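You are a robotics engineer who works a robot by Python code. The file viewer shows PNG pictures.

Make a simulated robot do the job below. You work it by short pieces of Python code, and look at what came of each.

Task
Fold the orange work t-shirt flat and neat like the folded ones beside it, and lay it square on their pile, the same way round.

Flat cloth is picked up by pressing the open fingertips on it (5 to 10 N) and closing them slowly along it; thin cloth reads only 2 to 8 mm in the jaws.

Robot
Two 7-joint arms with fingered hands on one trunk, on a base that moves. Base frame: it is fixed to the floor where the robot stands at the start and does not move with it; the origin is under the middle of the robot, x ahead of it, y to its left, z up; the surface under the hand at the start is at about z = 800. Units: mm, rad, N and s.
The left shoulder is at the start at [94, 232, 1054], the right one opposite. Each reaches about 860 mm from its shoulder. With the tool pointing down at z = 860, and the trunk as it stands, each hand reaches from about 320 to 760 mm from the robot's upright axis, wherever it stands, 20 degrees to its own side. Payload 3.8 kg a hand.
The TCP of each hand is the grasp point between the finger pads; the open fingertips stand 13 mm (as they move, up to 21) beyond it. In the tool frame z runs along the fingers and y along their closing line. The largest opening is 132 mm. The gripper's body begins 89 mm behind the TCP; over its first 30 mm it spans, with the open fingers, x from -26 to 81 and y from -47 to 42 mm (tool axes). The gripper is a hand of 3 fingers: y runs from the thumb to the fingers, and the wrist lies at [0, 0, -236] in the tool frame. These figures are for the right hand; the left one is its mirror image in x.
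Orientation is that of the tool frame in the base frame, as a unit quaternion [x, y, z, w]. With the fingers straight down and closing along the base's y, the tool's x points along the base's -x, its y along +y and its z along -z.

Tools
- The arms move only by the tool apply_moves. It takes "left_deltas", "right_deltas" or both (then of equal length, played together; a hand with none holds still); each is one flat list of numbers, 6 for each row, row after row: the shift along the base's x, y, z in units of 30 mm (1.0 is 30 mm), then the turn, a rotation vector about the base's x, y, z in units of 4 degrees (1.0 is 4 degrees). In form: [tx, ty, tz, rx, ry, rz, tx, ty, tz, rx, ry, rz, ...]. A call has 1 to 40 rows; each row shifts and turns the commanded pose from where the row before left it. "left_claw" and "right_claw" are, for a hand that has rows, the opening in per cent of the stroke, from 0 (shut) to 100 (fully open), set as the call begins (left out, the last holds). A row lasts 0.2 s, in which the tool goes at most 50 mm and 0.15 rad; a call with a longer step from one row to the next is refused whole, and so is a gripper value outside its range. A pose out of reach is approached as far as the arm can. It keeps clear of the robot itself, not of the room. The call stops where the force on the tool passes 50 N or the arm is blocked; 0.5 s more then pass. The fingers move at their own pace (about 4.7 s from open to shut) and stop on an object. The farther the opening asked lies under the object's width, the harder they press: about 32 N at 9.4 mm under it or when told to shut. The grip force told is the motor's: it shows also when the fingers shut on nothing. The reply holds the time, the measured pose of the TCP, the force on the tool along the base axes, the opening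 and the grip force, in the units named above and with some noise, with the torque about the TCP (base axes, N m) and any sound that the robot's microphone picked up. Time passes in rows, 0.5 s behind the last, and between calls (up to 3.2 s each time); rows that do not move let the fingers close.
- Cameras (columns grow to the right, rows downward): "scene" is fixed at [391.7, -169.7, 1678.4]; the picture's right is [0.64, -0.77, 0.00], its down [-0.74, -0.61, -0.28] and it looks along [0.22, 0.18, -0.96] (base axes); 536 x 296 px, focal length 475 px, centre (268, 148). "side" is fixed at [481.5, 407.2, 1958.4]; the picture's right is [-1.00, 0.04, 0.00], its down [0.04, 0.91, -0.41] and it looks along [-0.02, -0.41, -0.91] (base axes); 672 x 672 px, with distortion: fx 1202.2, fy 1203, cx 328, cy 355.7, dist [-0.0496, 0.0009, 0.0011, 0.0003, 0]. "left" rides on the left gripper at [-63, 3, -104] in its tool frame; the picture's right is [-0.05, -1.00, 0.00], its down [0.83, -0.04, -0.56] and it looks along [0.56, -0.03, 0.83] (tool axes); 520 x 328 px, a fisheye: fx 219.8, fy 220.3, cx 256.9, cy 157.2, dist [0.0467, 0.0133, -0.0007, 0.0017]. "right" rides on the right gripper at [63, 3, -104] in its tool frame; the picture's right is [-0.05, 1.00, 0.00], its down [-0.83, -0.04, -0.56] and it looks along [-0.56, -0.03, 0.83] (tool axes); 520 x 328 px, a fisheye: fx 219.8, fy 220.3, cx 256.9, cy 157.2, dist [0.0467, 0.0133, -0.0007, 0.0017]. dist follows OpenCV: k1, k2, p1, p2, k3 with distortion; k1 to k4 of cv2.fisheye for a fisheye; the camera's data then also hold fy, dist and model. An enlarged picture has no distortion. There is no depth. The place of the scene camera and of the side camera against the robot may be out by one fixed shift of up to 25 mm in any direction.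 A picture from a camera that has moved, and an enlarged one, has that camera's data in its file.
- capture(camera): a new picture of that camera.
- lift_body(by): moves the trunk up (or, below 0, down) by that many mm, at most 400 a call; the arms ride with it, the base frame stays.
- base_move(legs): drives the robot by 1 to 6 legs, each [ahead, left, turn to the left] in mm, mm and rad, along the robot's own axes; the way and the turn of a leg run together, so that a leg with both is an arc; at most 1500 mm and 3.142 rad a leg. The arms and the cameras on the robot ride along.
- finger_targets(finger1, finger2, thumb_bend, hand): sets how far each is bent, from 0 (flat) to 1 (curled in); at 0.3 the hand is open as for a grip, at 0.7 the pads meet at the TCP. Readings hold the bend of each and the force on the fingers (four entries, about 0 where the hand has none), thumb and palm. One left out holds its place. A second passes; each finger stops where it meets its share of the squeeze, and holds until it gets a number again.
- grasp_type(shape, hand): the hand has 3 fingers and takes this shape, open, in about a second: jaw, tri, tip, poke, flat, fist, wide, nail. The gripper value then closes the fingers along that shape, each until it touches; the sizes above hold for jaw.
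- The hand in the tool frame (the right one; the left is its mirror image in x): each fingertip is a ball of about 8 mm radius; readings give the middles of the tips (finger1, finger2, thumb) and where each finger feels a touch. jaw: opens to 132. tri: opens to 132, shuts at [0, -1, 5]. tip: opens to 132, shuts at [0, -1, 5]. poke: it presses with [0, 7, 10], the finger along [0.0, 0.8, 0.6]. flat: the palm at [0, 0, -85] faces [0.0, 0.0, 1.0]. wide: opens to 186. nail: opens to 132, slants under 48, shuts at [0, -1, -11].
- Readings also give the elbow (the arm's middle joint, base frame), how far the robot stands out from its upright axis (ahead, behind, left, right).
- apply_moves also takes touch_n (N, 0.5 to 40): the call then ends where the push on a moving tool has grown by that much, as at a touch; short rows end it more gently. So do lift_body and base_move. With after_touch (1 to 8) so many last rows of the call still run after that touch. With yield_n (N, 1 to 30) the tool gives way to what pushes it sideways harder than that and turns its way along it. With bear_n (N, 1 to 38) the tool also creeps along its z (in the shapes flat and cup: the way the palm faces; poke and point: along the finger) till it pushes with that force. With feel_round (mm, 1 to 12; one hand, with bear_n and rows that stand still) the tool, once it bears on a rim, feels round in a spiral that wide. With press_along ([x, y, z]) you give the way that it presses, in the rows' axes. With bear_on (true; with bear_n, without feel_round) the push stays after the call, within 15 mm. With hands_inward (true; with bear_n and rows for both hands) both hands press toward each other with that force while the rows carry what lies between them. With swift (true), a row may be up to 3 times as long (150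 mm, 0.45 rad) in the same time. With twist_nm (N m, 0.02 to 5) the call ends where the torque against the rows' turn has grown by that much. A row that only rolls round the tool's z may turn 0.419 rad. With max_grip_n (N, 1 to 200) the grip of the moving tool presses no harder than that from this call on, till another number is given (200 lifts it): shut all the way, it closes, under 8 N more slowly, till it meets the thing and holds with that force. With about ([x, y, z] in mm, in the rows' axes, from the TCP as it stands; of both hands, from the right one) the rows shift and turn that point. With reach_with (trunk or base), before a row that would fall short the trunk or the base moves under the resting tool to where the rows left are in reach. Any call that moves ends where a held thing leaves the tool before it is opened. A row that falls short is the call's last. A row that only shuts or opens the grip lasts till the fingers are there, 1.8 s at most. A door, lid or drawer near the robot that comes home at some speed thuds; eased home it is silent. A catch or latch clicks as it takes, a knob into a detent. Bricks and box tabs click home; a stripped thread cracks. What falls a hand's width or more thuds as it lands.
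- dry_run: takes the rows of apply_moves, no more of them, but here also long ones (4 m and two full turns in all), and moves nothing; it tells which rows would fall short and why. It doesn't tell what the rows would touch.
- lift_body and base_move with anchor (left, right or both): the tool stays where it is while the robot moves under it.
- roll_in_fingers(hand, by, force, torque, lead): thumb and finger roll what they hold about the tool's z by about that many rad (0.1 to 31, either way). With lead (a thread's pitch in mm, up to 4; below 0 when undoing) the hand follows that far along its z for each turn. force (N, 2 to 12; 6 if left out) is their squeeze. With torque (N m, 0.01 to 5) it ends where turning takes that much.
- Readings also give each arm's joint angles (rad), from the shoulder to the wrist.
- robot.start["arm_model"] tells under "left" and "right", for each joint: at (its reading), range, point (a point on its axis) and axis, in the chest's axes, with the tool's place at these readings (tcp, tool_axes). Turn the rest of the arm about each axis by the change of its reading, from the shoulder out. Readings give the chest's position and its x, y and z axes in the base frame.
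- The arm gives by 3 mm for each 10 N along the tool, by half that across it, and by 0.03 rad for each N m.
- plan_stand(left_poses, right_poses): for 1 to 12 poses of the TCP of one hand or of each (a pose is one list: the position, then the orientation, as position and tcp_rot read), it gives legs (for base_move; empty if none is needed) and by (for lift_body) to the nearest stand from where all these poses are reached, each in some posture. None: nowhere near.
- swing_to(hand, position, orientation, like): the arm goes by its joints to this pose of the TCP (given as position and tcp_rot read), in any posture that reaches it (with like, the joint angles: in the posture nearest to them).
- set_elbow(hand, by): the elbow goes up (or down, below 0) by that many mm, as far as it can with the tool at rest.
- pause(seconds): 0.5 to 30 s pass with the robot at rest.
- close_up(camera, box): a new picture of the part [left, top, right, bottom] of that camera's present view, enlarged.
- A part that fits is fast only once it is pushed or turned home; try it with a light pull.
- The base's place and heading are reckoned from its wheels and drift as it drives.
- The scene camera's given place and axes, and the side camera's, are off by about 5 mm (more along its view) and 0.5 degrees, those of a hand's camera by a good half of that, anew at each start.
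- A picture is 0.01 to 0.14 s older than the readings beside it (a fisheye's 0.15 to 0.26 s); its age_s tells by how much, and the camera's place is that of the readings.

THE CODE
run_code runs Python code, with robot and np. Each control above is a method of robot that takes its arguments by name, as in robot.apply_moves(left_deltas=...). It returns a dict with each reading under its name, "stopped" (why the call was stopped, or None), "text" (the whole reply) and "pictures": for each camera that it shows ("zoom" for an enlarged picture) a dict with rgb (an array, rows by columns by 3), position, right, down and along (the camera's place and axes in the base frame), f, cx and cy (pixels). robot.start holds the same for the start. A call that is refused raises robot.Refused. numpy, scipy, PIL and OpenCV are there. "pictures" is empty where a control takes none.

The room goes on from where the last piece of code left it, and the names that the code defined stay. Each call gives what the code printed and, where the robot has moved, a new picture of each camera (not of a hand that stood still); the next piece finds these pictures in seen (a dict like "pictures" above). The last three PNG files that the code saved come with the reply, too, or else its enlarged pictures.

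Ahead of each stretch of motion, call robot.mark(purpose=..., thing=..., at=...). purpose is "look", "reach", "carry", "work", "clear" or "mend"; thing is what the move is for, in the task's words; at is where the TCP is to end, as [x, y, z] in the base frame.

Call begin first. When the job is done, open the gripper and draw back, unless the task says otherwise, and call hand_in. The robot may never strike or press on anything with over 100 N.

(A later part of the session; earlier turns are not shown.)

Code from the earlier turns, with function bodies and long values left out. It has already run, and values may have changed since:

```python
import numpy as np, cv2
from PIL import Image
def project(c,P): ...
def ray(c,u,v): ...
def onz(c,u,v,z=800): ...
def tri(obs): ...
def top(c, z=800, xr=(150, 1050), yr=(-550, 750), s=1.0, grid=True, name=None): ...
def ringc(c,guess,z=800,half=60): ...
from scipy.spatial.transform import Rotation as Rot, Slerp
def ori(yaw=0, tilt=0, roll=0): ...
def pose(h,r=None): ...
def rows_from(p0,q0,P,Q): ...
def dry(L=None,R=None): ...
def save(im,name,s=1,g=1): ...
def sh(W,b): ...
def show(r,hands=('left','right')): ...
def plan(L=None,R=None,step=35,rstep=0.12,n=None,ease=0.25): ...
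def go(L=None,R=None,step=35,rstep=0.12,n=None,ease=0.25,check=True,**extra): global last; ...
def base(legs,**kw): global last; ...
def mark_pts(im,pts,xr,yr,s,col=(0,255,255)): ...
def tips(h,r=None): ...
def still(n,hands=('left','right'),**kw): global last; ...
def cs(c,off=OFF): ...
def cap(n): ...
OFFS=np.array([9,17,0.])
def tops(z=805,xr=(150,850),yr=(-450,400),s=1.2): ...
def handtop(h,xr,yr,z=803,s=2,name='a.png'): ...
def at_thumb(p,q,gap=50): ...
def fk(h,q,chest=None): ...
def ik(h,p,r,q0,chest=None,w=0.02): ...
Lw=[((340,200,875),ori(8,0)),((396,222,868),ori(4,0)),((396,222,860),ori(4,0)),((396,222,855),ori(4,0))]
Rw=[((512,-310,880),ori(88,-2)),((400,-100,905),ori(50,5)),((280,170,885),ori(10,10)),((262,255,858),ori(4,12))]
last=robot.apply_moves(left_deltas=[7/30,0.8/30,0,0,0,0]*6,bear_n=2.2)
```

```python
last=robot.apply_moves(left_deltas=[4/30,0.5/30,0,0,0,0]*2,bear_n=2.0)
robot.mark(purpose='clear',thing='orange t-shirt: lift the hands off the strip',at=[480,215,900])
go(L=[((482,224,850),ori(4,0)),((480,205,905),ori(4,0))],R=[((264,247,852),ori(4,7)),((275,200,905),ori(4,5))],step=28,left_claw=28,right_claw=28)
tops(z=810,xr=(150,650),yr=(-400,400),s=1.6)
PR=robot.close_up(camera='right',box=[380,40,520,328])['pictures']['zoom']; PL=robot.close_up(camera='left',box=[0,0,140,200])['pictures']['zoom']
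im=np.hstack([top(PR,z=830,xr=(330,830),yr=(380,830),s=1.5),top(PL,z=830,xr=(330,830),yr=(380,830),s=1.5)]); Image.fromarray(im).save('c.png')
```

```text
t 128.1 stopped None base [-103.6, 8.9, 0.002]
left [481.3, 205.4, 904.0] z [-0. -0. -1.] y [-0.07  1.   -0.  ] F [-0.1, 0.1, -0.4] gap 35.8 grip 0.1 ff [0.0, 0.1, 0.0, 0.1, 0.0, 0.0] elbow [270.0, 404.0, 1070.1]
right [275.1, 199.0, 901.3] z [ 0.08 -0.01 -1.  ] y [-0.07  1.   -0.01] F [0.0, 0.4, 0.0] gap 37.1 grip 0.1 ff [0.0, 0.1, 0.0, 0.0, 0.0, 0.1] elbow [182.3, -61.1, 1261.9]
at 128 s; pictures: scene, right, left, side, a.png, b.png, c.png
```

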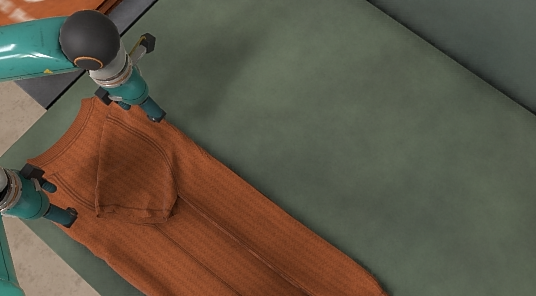

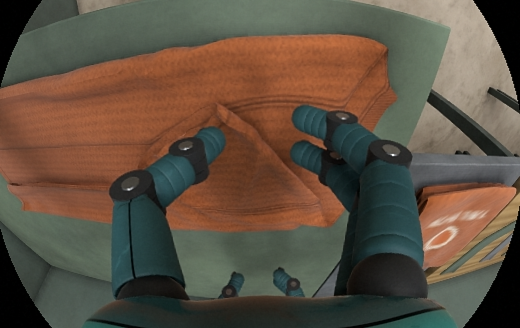

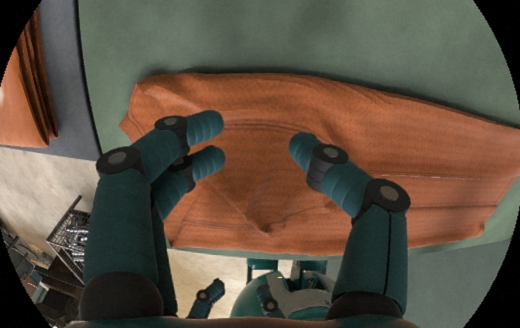

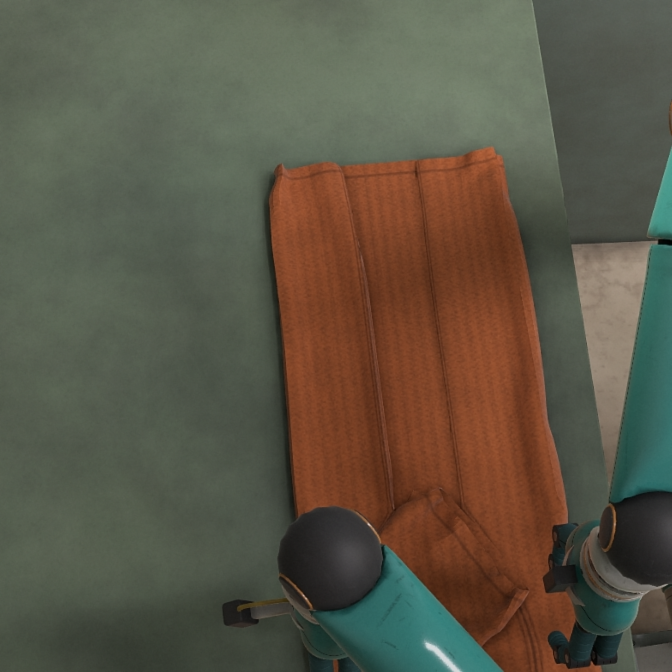

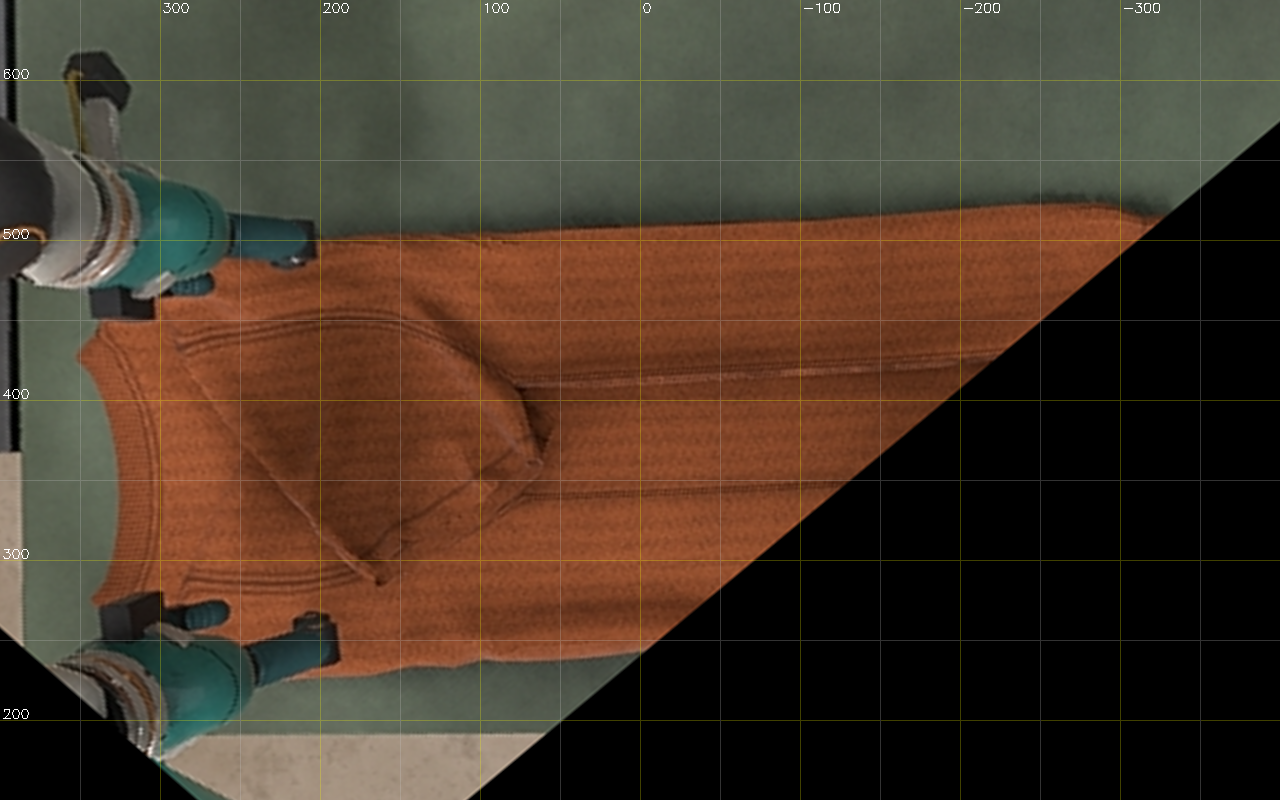

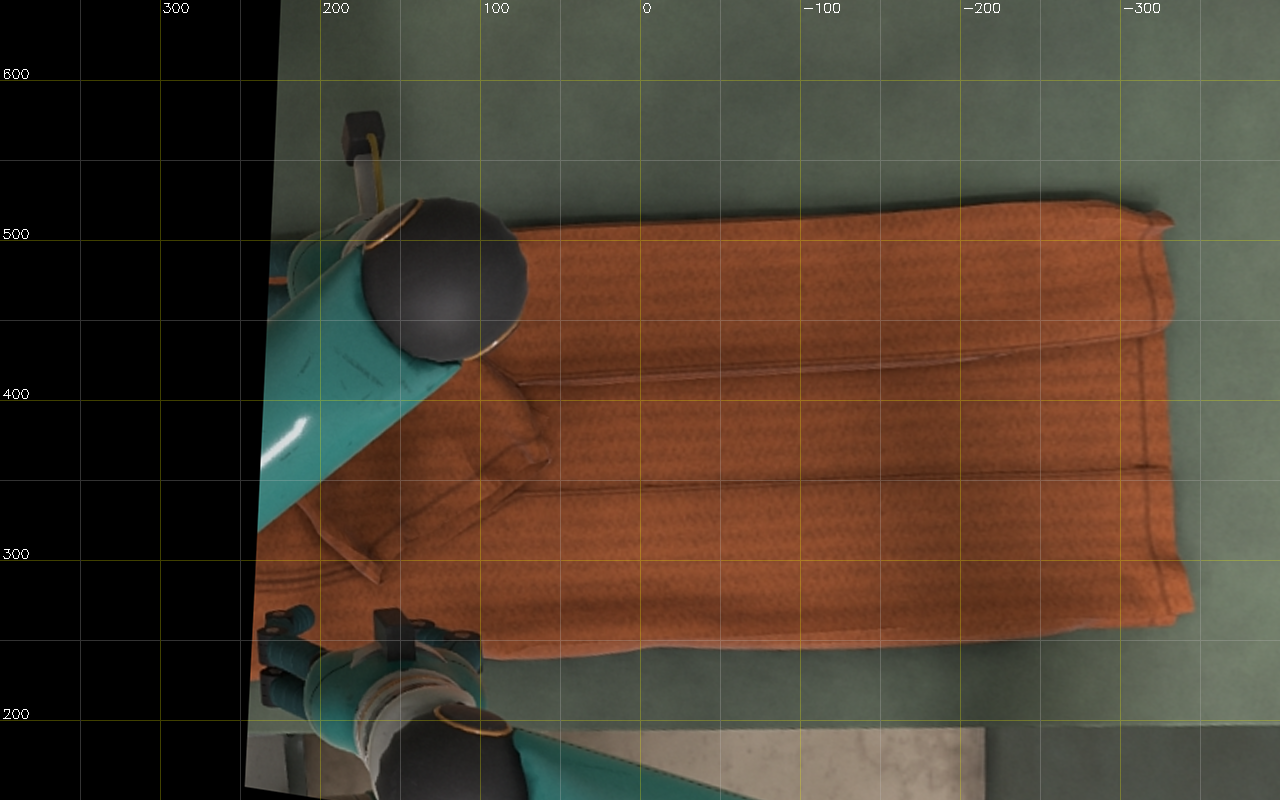

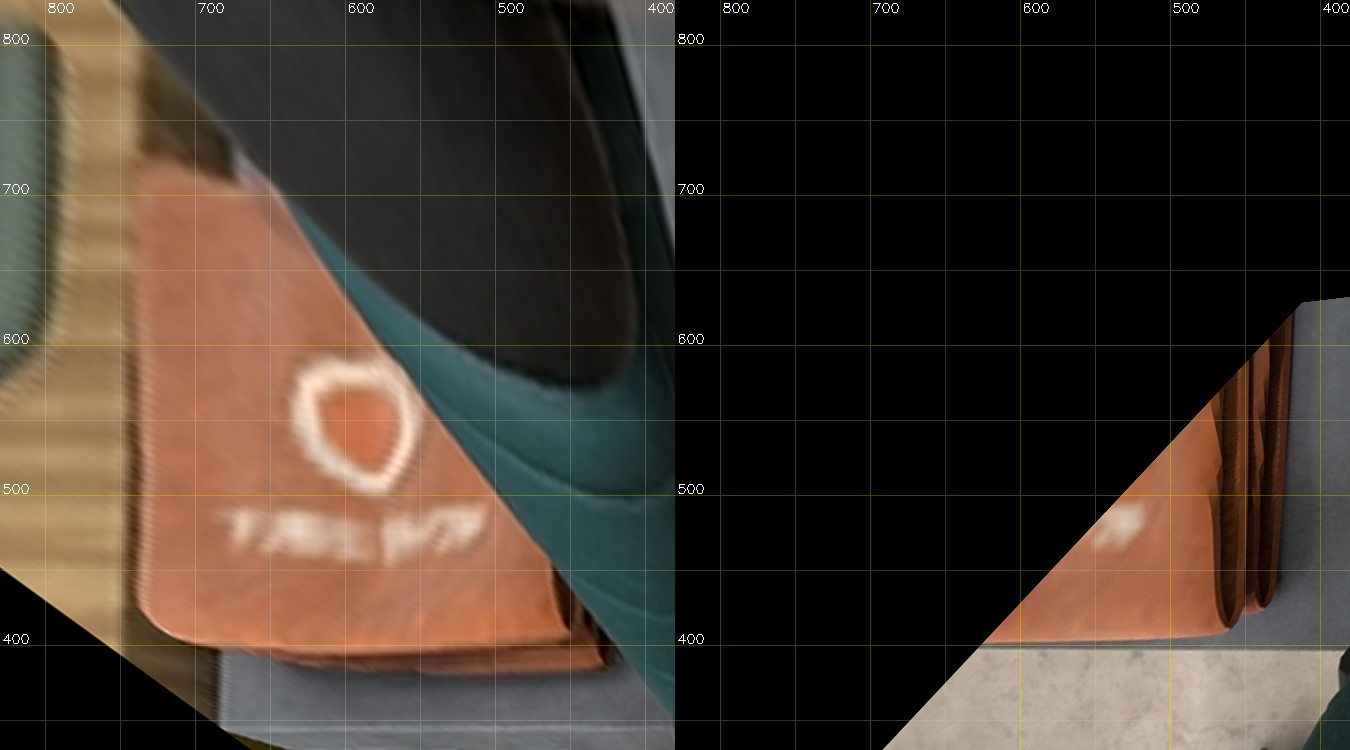

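```python
CA0=np.array(robot.start['chest axes']).T
def chest_at(b):
    Rz=Rot.from_euler('z',b[2],degrees=True).as_matrix()
    return (np.array([b[0],b[1],0])+Rz@np.array([46.4,-1.4,1040.1]),Rz@CA0)
def segd(a0,a1,b0,b1):
    s=np.linspace(0,1,12)[:,None]; A=a0+(a1-a0)*s; B=b0+(b1-b0)*s
    return np.min(np.linalg.norm(A[:,None]-B[None],axis=2))
QN={'left':np.array([2.2,1.0,-1.5,1.4,-1.2,1.6,0.]),'right':np.array([2.2,1.0,-1.5,1.4,-1.2,1.6,1.4])}
def evalb(b,L,R):
    ch=chest_at(b); out={}; 
    for h,(p,r) in (('left',L),('right',R)):
        q,e,er,P=ik(h,np.array(p,float),r,QN[h],ch); out[h]=(q,e+100*er,P)
    PL_,PR_=out['left'][2],out['right'][2]
    cl=min(segd(PL_[i],PL_[j],PR_[k],PR_[l]) for i,j in ((1,3),(3,5),(5,7)) for k,l in ((1,3),(3,5),(5,7)))
    return max(out['left'][1],out['right'][1]),cl,out
def rep(b,L,R):
    e,cl,o=evalb(b,L,R); return f"err {e:.0f} clear {cl:.0f} j2 {o['left'][0][1]:.2f} {o['right'][0][1]:.2f} j4 {o['left'][0][3]:.2f} {o['right'][0][3]:.2f} j1 {o['left'][0][0]:.2f} {o['right'][0][0]:.2f}"
S3=(((478,-303,820),ori(3)),((308,-310,820),ori(3)))
E3=(((440,300,850),ori(3,0,-20)),((270,293,850),ori(3,0,-20)))
G4=(((465,25,825),ori(3)),((285,15,825),ori(3)))
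for b in [(-100,9,-45),(-80,-20,-40),(-60,0,-45),(-100,-50,-35),(-60,40,-50)]: print('start',b,rep(b,*S3))
for b in [(-100,380,-45),(-100,450,-45),(-100,350,-30),(-100,420,-35),(-120,330,-20),(-100,500,-45),(-120,400,-30)]: print('end',b,rep(b,*E3),'| grip4',rep(b,*G4))
```

```text
start (-100, 9, -45) err 0 clear 169 j2 0.97 0.52 j4 1.25 1.38 j1 2.11 2.24
start (-80, -20, -40) err 0 clear 170 j2 0.92 0.65 j4 1.34 1.62 j1 2.13 2.23
start (-60, 0, -45) err 0 clear 170 j2 1.01 0.62 j4 1.44 1.60 j1 2.12 2.24
start (-100, -50, -35) err 0 clear 168 j2 0.86 0.67 j4 1.26 1.64 j1 2.13 2.23
start (-60, 40, -50) err 0 clear 170 j2 1.03 0.55 j4 1.38 1.45 j1 2.11 2.24
end (-100, 380, -45) err 0 clear 168 j2 1.98 -0.06 j4 2.24 1.35 j1 2.09 2.59 | grip4 err 0 clear 179 j2 0.82 0.65 j4 1.07 1.45 j1 2.13 2.22
end (-100, 450, -45) err 0 clear 170 j2 1.75 0.13 j4 2.13 1.50 j1 2.05 2.52 | grip4 err 0 clear 164 j2 0.42 0.71 j4 0.36 1.32 j1 2.15 2.19
end (-100, 350, -30) err 0 clear 167 j2 1.62 0.13 j4 2.08 1.52 j1 2.03 2.56 | grip4 err 0 clear 169 j2 0.40 1.00 j4 0.68 1.81 j1 2.19 2.18
end (-100, 420, -35) err 0 clear 170 j2 1.55 0.23 j4 2.04 1.61 j1 2.03 2.51 | grip4 err 11 clear 156 j2 0.19 0.97 j4 0.20 1.62 j1 2.19 2.16
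end (-120, 330, -20) err 0 clear 161 j2 1.36 0.24 j4 1.87 1.55 j1 2.01 2.53 | grip4 err 15 clear 144 j2 0.05 1.18 j4 0.20 1.93 j1 2.23 2.15
end (-100, 500, -45) err 0 clear 170 j2 1.59 0.25 j4 2.03 1.56 j1 2.04 2.47 | grip4 err 27 clear 161 j2 0.30 0.73 j4 0.19 1.19 j1 2.16 2.17
end (-120, 400, -30) err 0 clear 167 j2 1.45 0.25 j4 1.93 1.56 j1 2.02 2.50 | grip4 err 22 clear 152 j2 0.15 1.03 j4 0.19 1.66 j1 2.20 2.16
at 128 s; pictures: none, as the robot has not moved
```

```python
for b in [(-85,-25,-30)]: print('start',b,rep(b,*S3))
for b in [(-85,380,-30),(-85,400,-30),(-85,360,-30)]: print('end',b,rep(b,*E3),'| grip4',rep(b,*G4))
robot.mark(purpose='reach',thing='orange t-shirt: both hem corners',at=[478,-297,820])
base([[25,-28,-0.524]])
go(L=[((478,-297,862),ori(3))],R=[((308,-302,864),ori(3))],step=30,left_claw=31,right_claw=31)
handtop('left',(230,560),(-380,-200),z=808,s=3,name='a.png');handtop('right',(230,560),(-380,-200),z=811,s=3,name='b.png')
print(last['stands out'])
```

```text
start (-85, -25, -30) err 0 clear 166 j2 0.62 0.88 j4 1.05 1.81 j1 2.17 2.20
end (-85, 380, -30) err 0 clear 170 j2 1.53 0.23 j4 2.09 1.67 j1 2.03 2.54 | grip4 err 0 clear 163 j2 0.22 1.09 j4 0.41 1.84 j1 2.21 2.16
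end (-85, 400, -30) err 0 clear 170 j2 1.47 0.28 j4 2.05 1.71 j1 2.03 2.52 | grip4 err 9 clear 156 j2 0.11 1.12 j4 0.20 1.82 j1 2.21 2.15
end (-85, 360, -30) err 0 clear 169 j2 1.60 0.17 j4 2.12 1.61 j1 2.03 2.56 | grip4 err 0 clear 171 j2 0.38 1.06 j4 0.69 1.86 j1 2.20 2.17
t 130.2 stopped None base [-87.7, -23.8, -0.524]
left [517.2, -143.1, 904.2] z [-0. -0. -1.] y [ 0.43  0.9  -0.  ] F [-0.1, 0.0, -0.1] gap 36.5 grip 0.0 ff [0.0, 0.1, 0.0, 0.0, 0.0, 0.0] elbow [432.9, 135.1, 1070.1]
right [335.3, -45.8, 901.2] z [ 0.07 -0.05 -1.  ] y [ 0.43  0.9  -0.01] F [0.2, 0.2, 0.4] gap 37.1 grip 0.1 ff [0.0, 0.0, 0.0, 0.1, 0.0, 0.1] elbow [126.1, -226.2, 1262.0]
t 133.0 stopped None base [-87.7, -23.8, -0.524]
left [478.0, -296.5, 862.1] z [-0. -0. -1.] y [-0.05  1.   -0.  ] F [-0.2, -0.1, -0.2] gap 40.3 grip 0.0 ff [0.1, 0.1, 0.0, 0.0, 0.0, 0.1] elbow [400.1, -10.1, 1055.0]
right [307.4, -302.6, 863.6] z [ 0. -0. -1.] y [-0.05  1.   -0.  ] F [0.1, 0.5, 0.2] gap 40.3 grip 0.0 ff [0.0, 0.0, 0.0, 0.1, 0.1, 0.0] elbow [83.0, -452.1, 1229.0]
[710.0, 280.0, 330.0, 350.0]
at 133 s; pictures: scene, right, left, side, a.png, b.png
```

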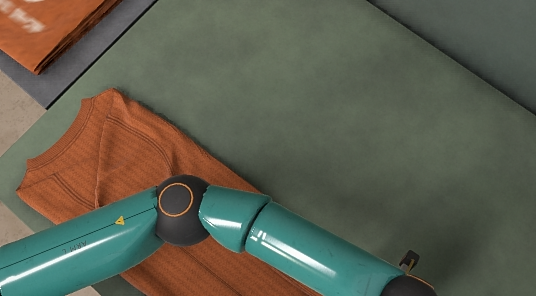

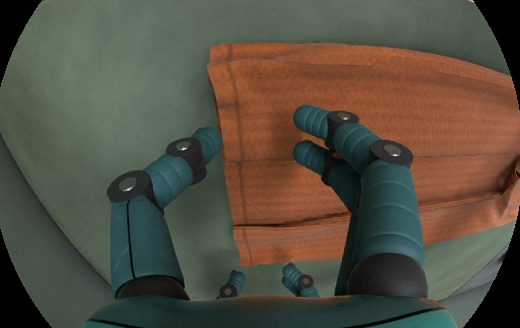

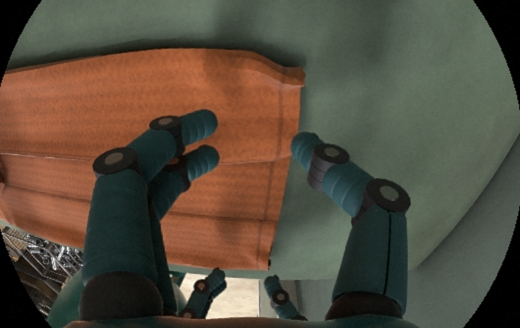

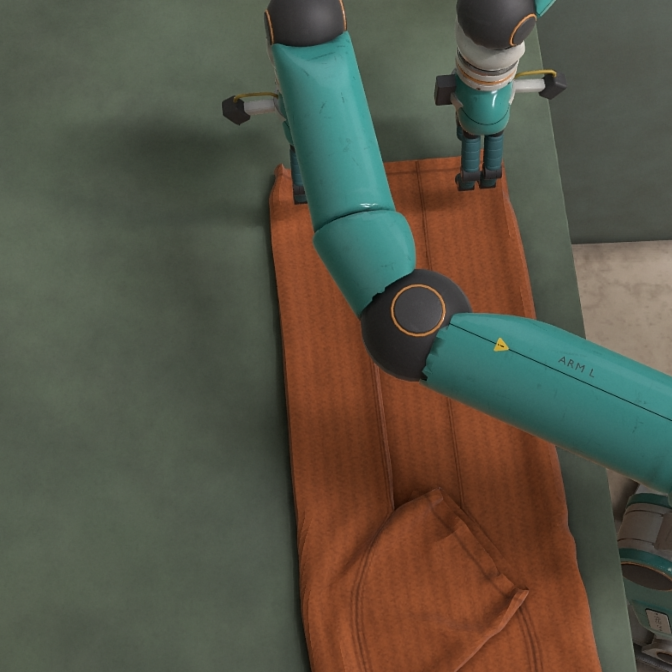

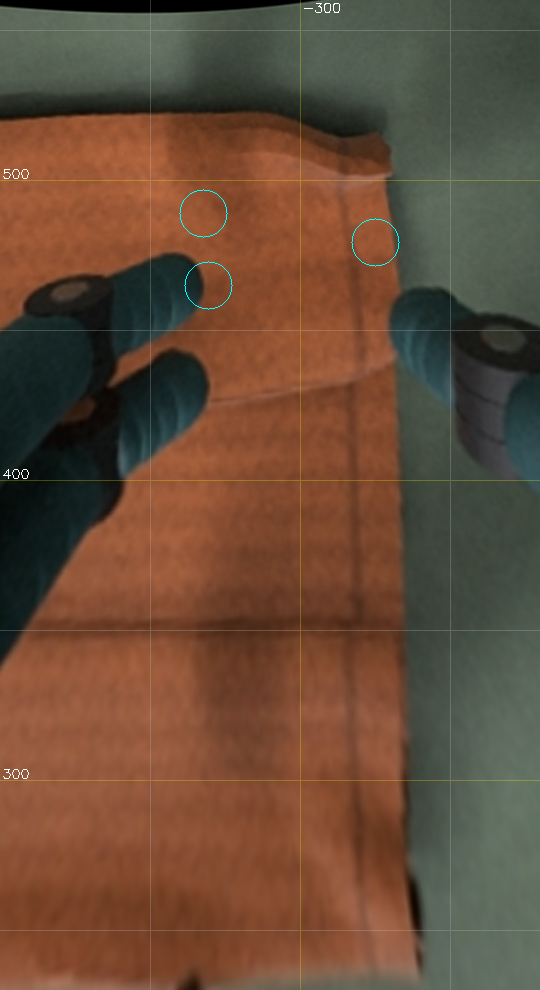

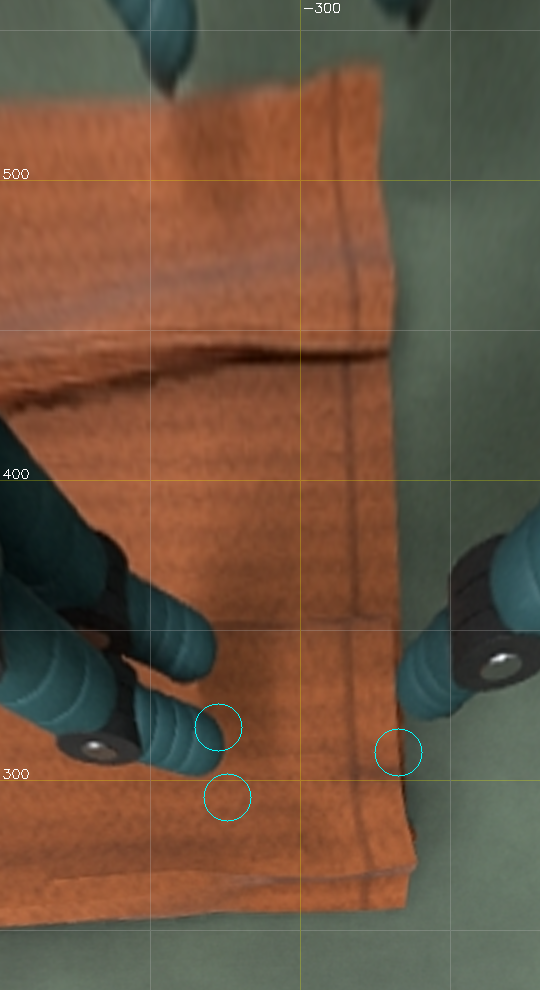

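```python
top(cs(seen['scene']),z=806,xr=(150,650),yr=(-100,400),s=2,name='a.png')
go(L=[((479,-293,824),ori(3))],R=[((306,-296,826),ori(3))],step=16)
still(6,bear_n=7)
print(last['left_torque'],last['right_torque'])
robot.mark(purpose='work',thing='orange t-shirt: pinch the hem',at=[478,-275,819])
d=[-0.15/30,2.4/30,0,0,0,0]*7+[0.]*24
last=robot.apply_moves(left_deltas=d,right_deltas=d,left_claw=0,right_claw=0,bear_n=7); show(last)
save(robot.close_up(camera='left',box=[160,40,360,240])['pictures']['zoom']['rgb'],'b.png',1.4,0.8);save(robot.close_up(camera='right',box=[160,40,360,240])['pictures']['zoom']['rgb'],'c.png',1.4,0.8)
```

```text
t 134.0 stopped None base [-87.7, -23.8, -0.524]
left [479.4, -292.7, 824.2] z [-0.    0.01 -1.  ] y [-0.05  1.    0.01] F [-0.3, -0.1, -0.2] gap 40.3 grip 0.0 ff [0.0, 0.0, 0.0, 0.1, 0.1, 0.1] elbow [401.2, -7.0, 1034.8]
right [306.9, -295.4, 826.2] z [-0.  0. -1.] y [-0.05  1.    0.  ] F [0.1, 0.4, 0.1] gap 40.3 grip 0.1 ff [0.0, 0.1, 0.1, 0.0, 0.1, 0.0] elbow [99.1, -448.0, 1212.0]
t 135.7 stopped None base [-87.7, -23.8, -0.524]
left [479.1, -293.3, 817.7] z [ 0.  0. -1.] y [-0.05  1.    0.  ] F [0.4, 0.6, 6.6] gap 41.6 grip 0.0 ff [0.0, 0.0, 0.0, 0.0, 0.1, 0.0] elbow [401.0, -5.9, 1032.1]
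right [306.4, -294.8, 819.7] z [-0. -0. -1.] y [-0.05  1.    0.  ] F [0.3, -0.7, 7.0] gap 41.6 grip 0.0 ff [0.0, 0.1, 0.0, 0.1, 0.0, 0.0] elbow [101.0, -448.0, 1209.0]
[0.03, 0.0, 0.0] [-0.11, 0.06, 0.02]
t 138.4 stopped None base [-87.7, -23.8, -0.524]
left [477.8, -276.3, 817.7] z [ 0.  0. -1.] y [-0.05  1.    0.  ] F [-0.1, 1.1, 6.1] gap 5.8 grip 31.8 ff [0.0, 0.0, 0.1, 0.1, 0.1, 0.0] elbow [409.8, 12.9, 1030.1]
right [305.7, -277.4, 819.8] z [-0.  0. -1.] y [-0.05  1.    0.  ] F [0.6, 1.7, 5.7] gap 5.4 grip 32.0 ff [0.0, 0.0, 0.0, 0.1, 0.0, 0.0] elbow [107.2, -439.1, 1210.1]
at 139 s; pictures: scene, right, left, side, a.png, b.png, c.png
```

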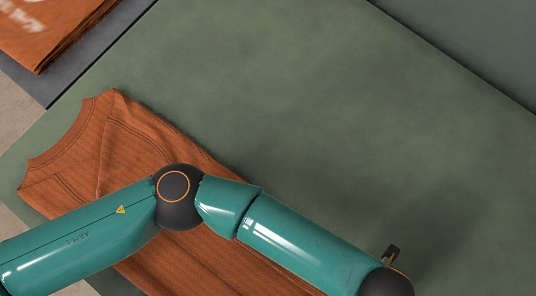

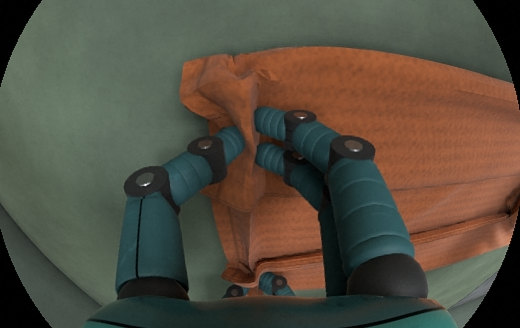

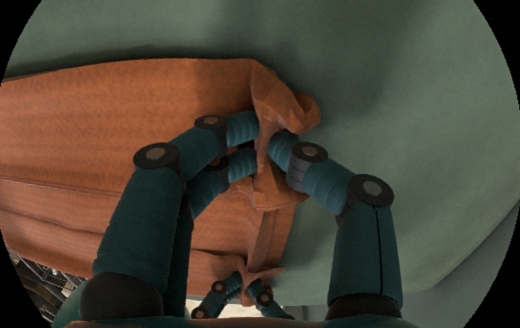

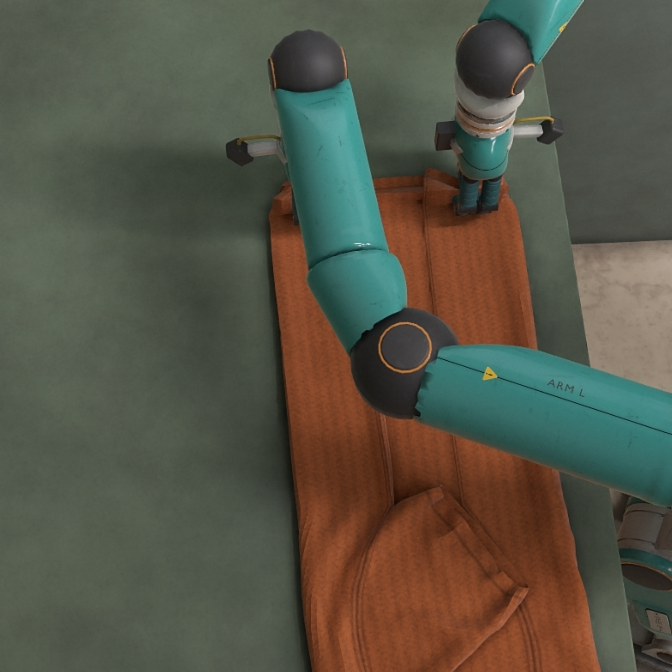

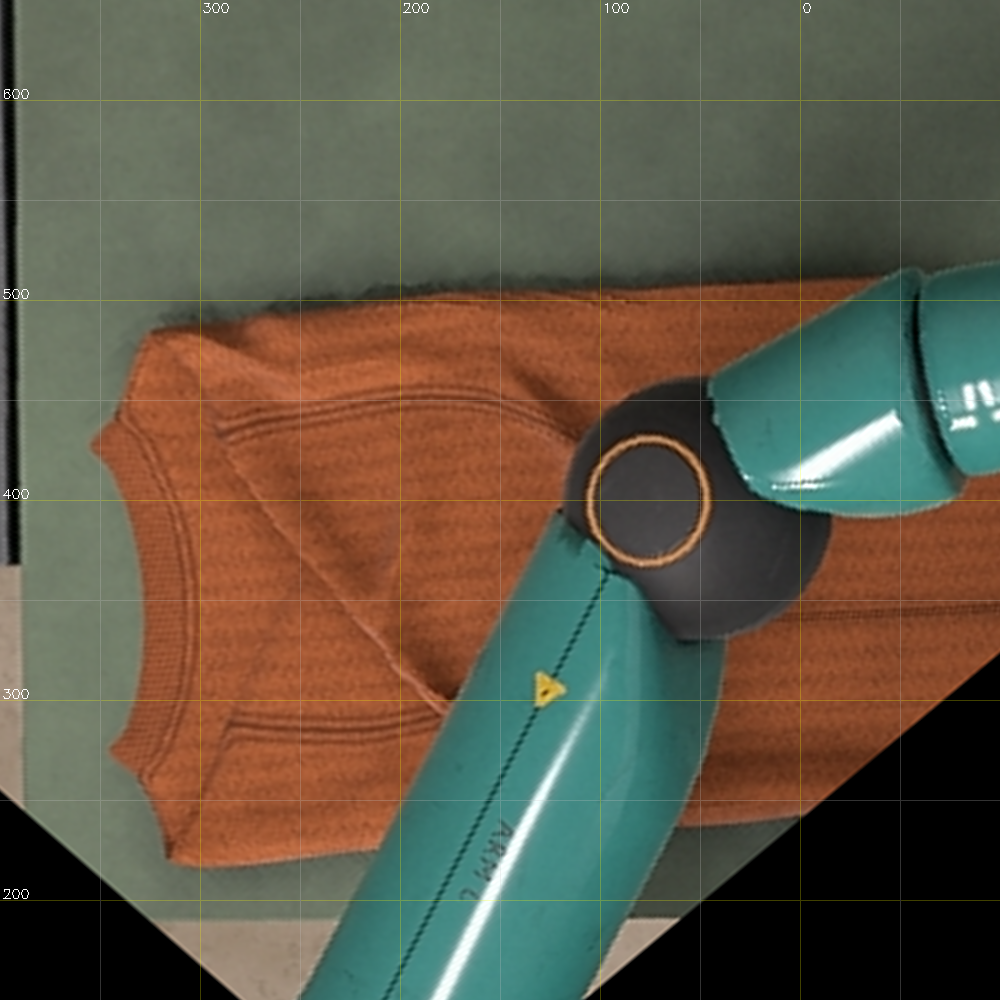

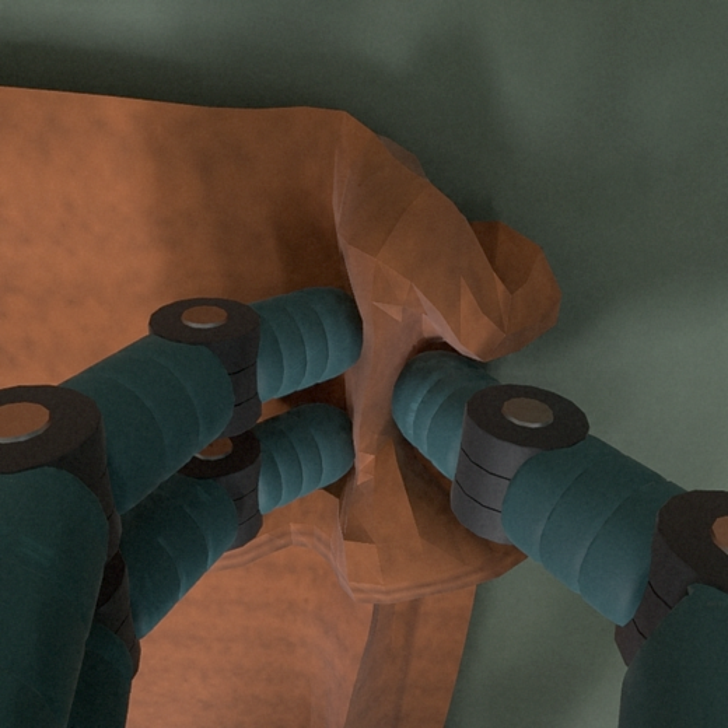

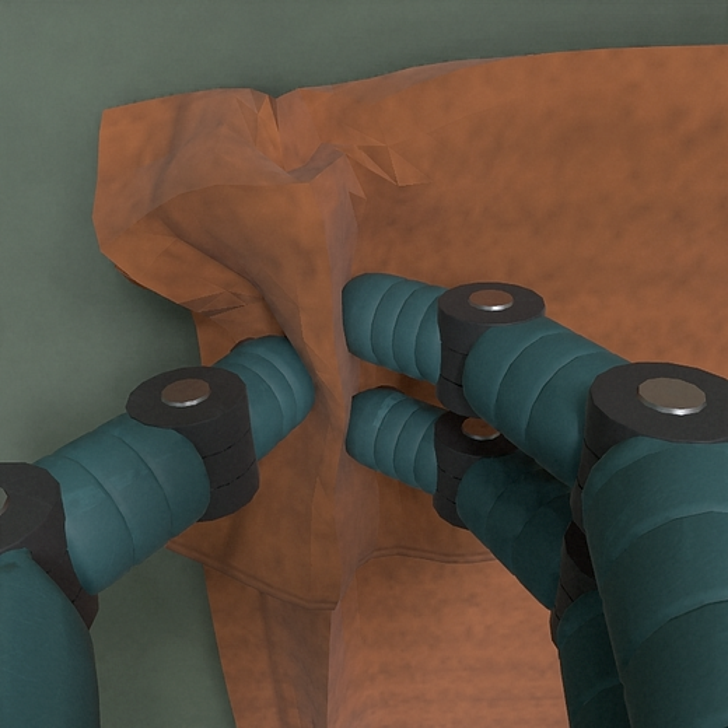

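```python
def hem(y,z,roll=0,dz=3):
    dx=-34*(y+277)/537
    return ((478.5+dx,y+1,z),ori(3,0,roll)),((305+dx,y-1,z+dz),ori(3,0,roll))
robot.mark(purpose='work',thing='orange t-shirt: fold the hem up to the shoulders',at=[444,260,850])
W=[hem(-268,865),hem(-225,945,-3),hem(-130,1030,-8)]
Lw=[w[0] for w in W];Rw=[w[1] for w in W]
W2=[hem(200,965,-18),hem(245,895,-23),hem(260,852,-25)]
print(dry(Lw+sh([w[0] for w in W2],(0,260)),Rw+sh([w[1] for w in W2],(0,260))))
go(L=Lw,R=Rw,step=24)
```

```text
every row is in reach
left fingertips at the last pose, as now bent (base frame): [[457.0, 3.0, 842.0], [433.0, 2.0, 843.0], [446.0, -15.0, 853.0]]
right fingertips at the last pose, as now bent (base frame): [[259.0, -1.0, 846.0], [283.0, 0.0, 846.0], [272.0, -17.0, 856.0]]
t 142.0 stopped None base [-87.7, -23.8, -0.524]
left [469.9, -129.2, 1027.2] z [-0.   -0.13 -0.99] y [-0.05  0.99 -0.13] F [-0.2, -0.3, -0.4] gap 5.8 grip 31.8 ff [0.0, 0.0, 0.0, 0.0, 0.1, 0.0] elbow [417.0, 171.0, 1141.9]
right [295.5, -132.0, 1030.3] z [-0.   -0.14 -0.99] y [-0.06  0.99 -0.14] F [0.5, 0.3, -0.5] gap 5.1 grip 31.7 ff [0.0, 0.1, 0.0, 0.0, 0.1, 0.0] elbow [118.1, -338.9, 1262.9]
at 142 s; pictures: scene, right, left, side
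```

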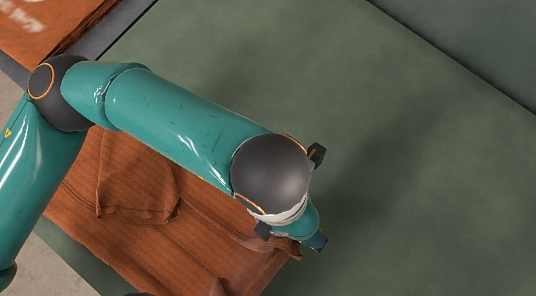

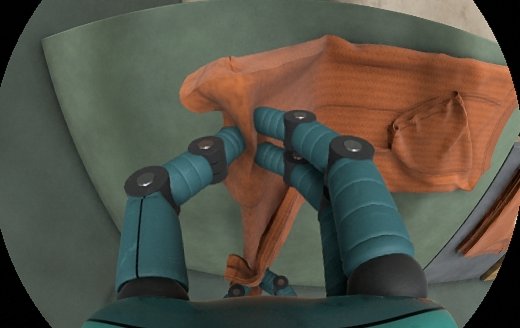

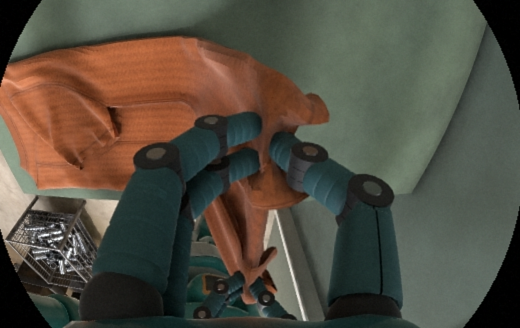

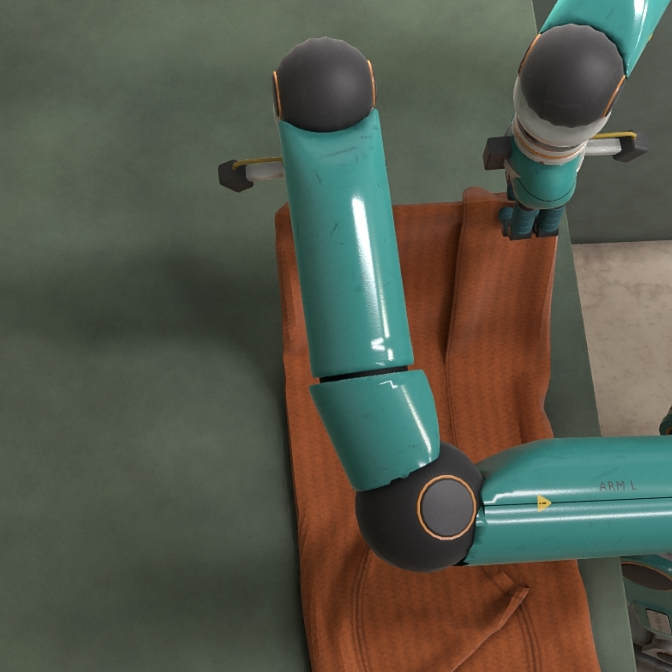

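```python
base([[-144,217,0]])
```

```text
t 145.6 stopped None base [-105.5, 230.6, -0.525]
left [449.5, 125.3, 1026.6] z [-0.   -0.14 -0.99] y [-0.05  0.99 -0.14] F [0.1, 0.1, -0.7] gap 5.8 grip 32.0 ff [0.0, 0.1, 0.0, 0.0, 0.0, 0.1] elbow [398.1, 427.9, 1141.1]
right [275.6, 122.1, 1029.9] z [-0.   -0.14 -0.99] y [-0.06  0.99 -0.14] F [0.5, 0.2, 0.0] gap 5.1 grip 31.7 ff [0.0, 0.1, 0.0, 0.0, 0.0, 0.0] elbow [97.9, -84.0, 1263.1]
at 146 s; pictures: scene, right, left, side
```

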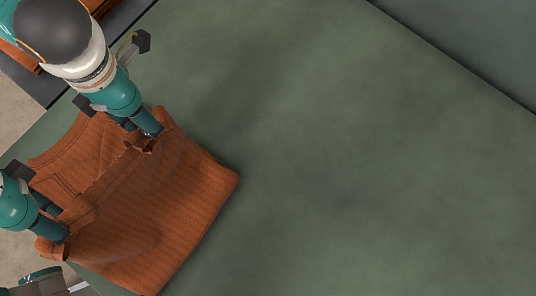

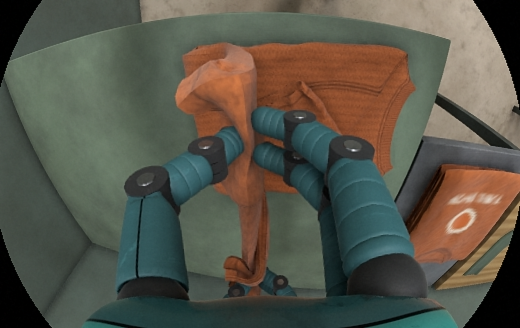

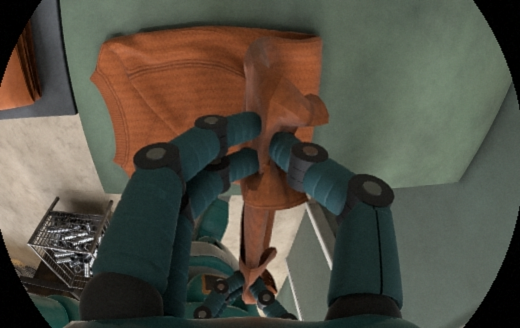

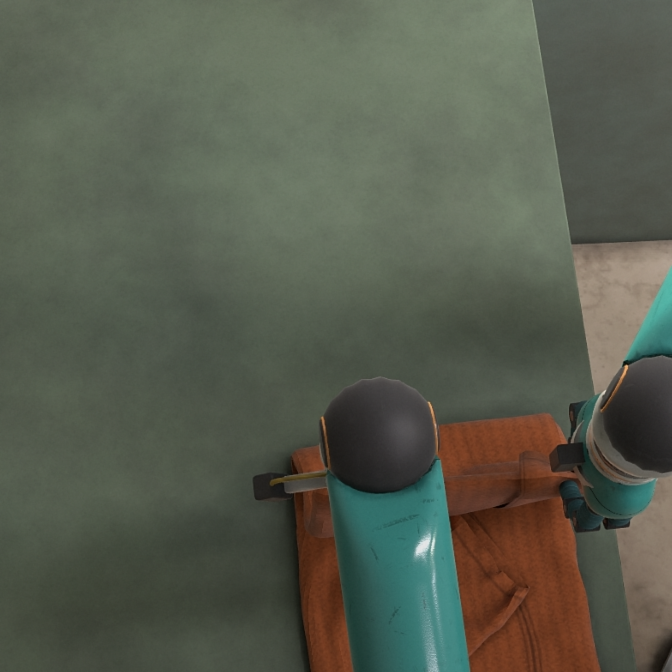

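```python
xr=(150,600);yr=(-100,420)
im=np.hstack([top(cs(cap('scene')),z=808,xr=xr,yr=yr,s=1.3),top(cs(cap('side'),OFFS),z=808,xr=xr,yr=yr,s=1.3)]); Image.fromarray(im).save('a.png')
im=np.hstack([top(cap('left'),z=808,xr=xr,yr=yr,s=1.3),top(cap('right'),z=811,xr=xr,yr=yr,s=1.3)]); Image.fromarray(im).save('b.png')
PR=robot.close_up(camera='right',box=[380,90,520,328])['pictures']['zoom']
top(PR,z=835,xr=(330,830),yr=(380,830),s=1.8,name='c.png')
```

```text
at 146 s; pictures: a.png, b.png, c.png
```

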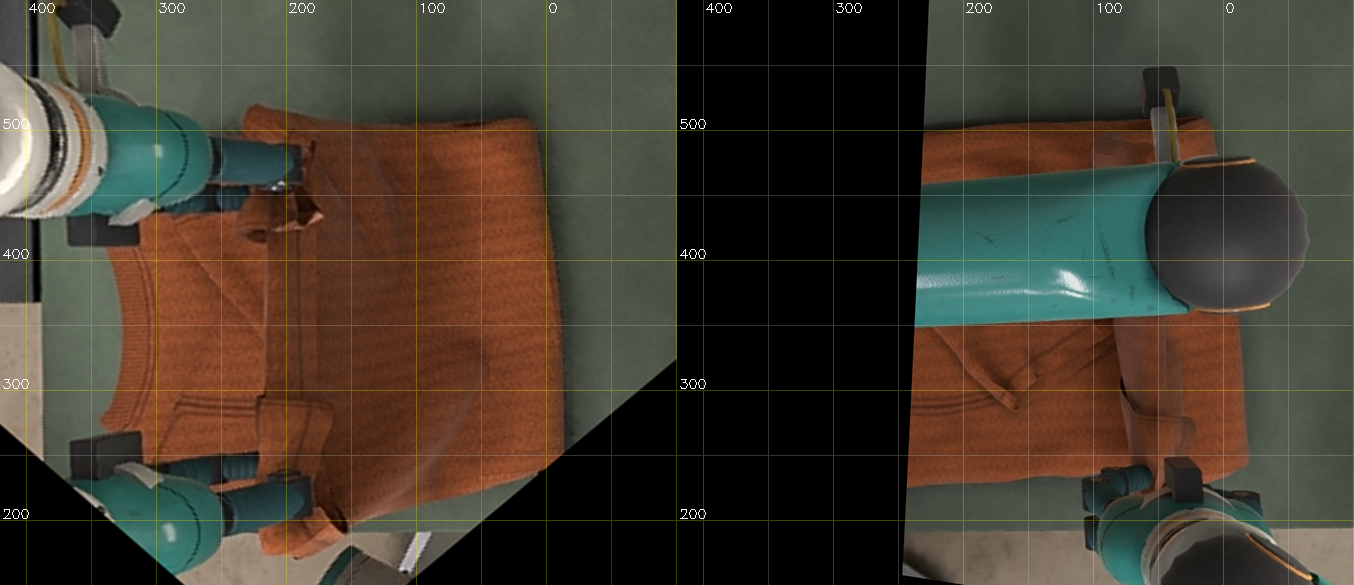

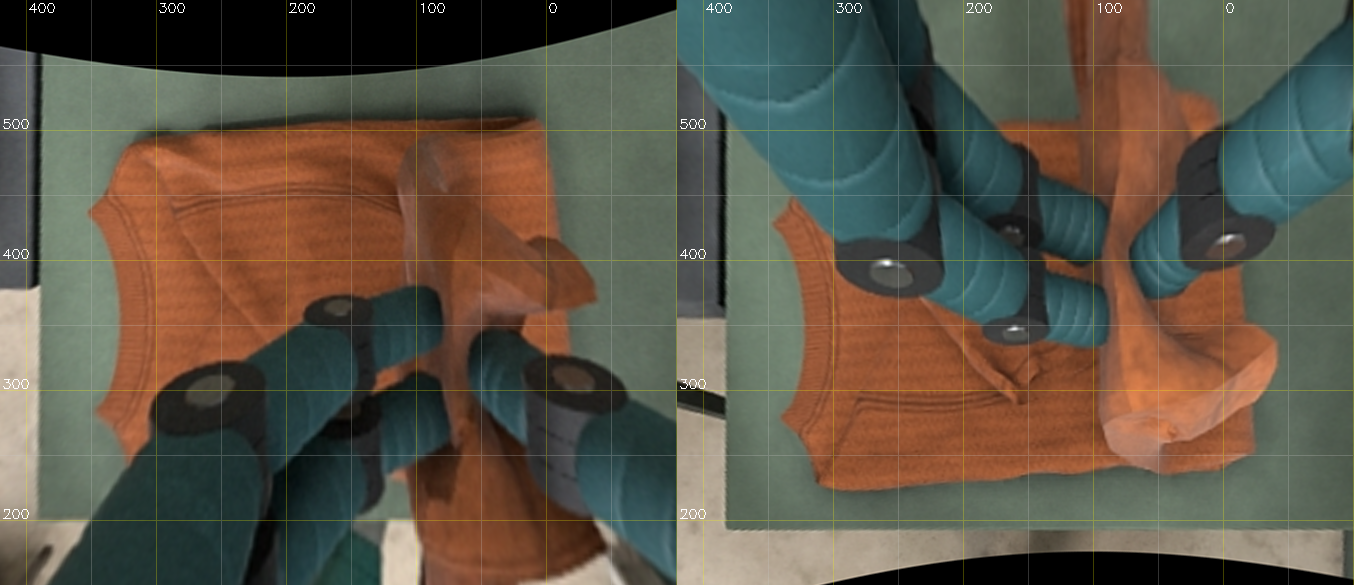

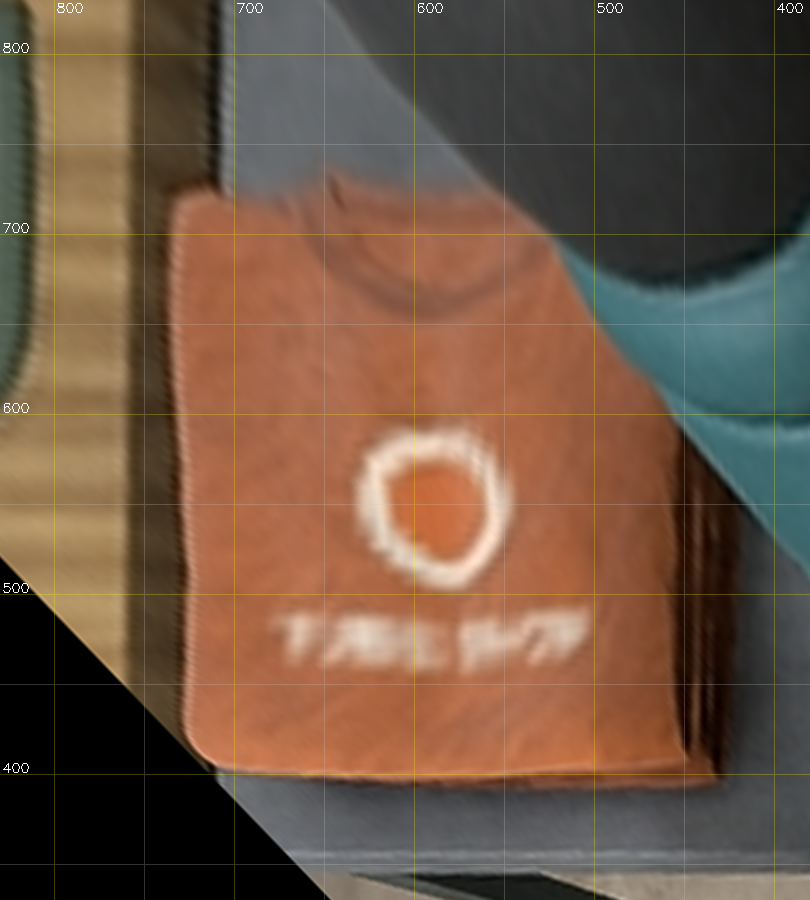

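```python
Lw=[((448,195,970),ori(3,0,-17)),((446,238,900),ori(3,0,-23)),((446,252,852),ori(3,0,-25))]
Rw=[((p[0]-174,p[1]-1,p[2]+3),q) for p,q in Lw]
go(L=Lw,R=Rw,step=20)
xr=(150,600);yr=(-100,420)
im=np.hstack([top(cs(cap('scene')),z=812,xr=xr,yr=yr,s=1.3),top(cs(cap('side'),OFFS),z=812,xr=xr,yr=yr,s=1.3)]); Image.fromarray(im).save('a.png')
```

```text
t 149.7 stopped None base [-105.5, 231.0, -0.525]
left [446.3, 253.5, 851.9] z [ 0.   -0.42 -0.91] y [-0.05  0.91 -0.42] F [-0.7, 0.3, -0.4] gap 5.8 grip 31.7 ff [0.0, 0.1, 0.1, 0.0, 0.0, 0.0] elbow [311.2, 614.8, 1115.9]
right [272.3, 252.3, 855.2] z [-0.   -0.42 -0.91] y [-0.05  0.91 -0.42] F [0.7, 0.1, 0.3] gap 4.8 grip 31.9 ff [0.0, 0.0, 0.0, 0.1, 0.0, 0.0] elbow [138.7, 101.9, 1164.1]
at 150 s; pictures: scene, right, left, side, a.png
```

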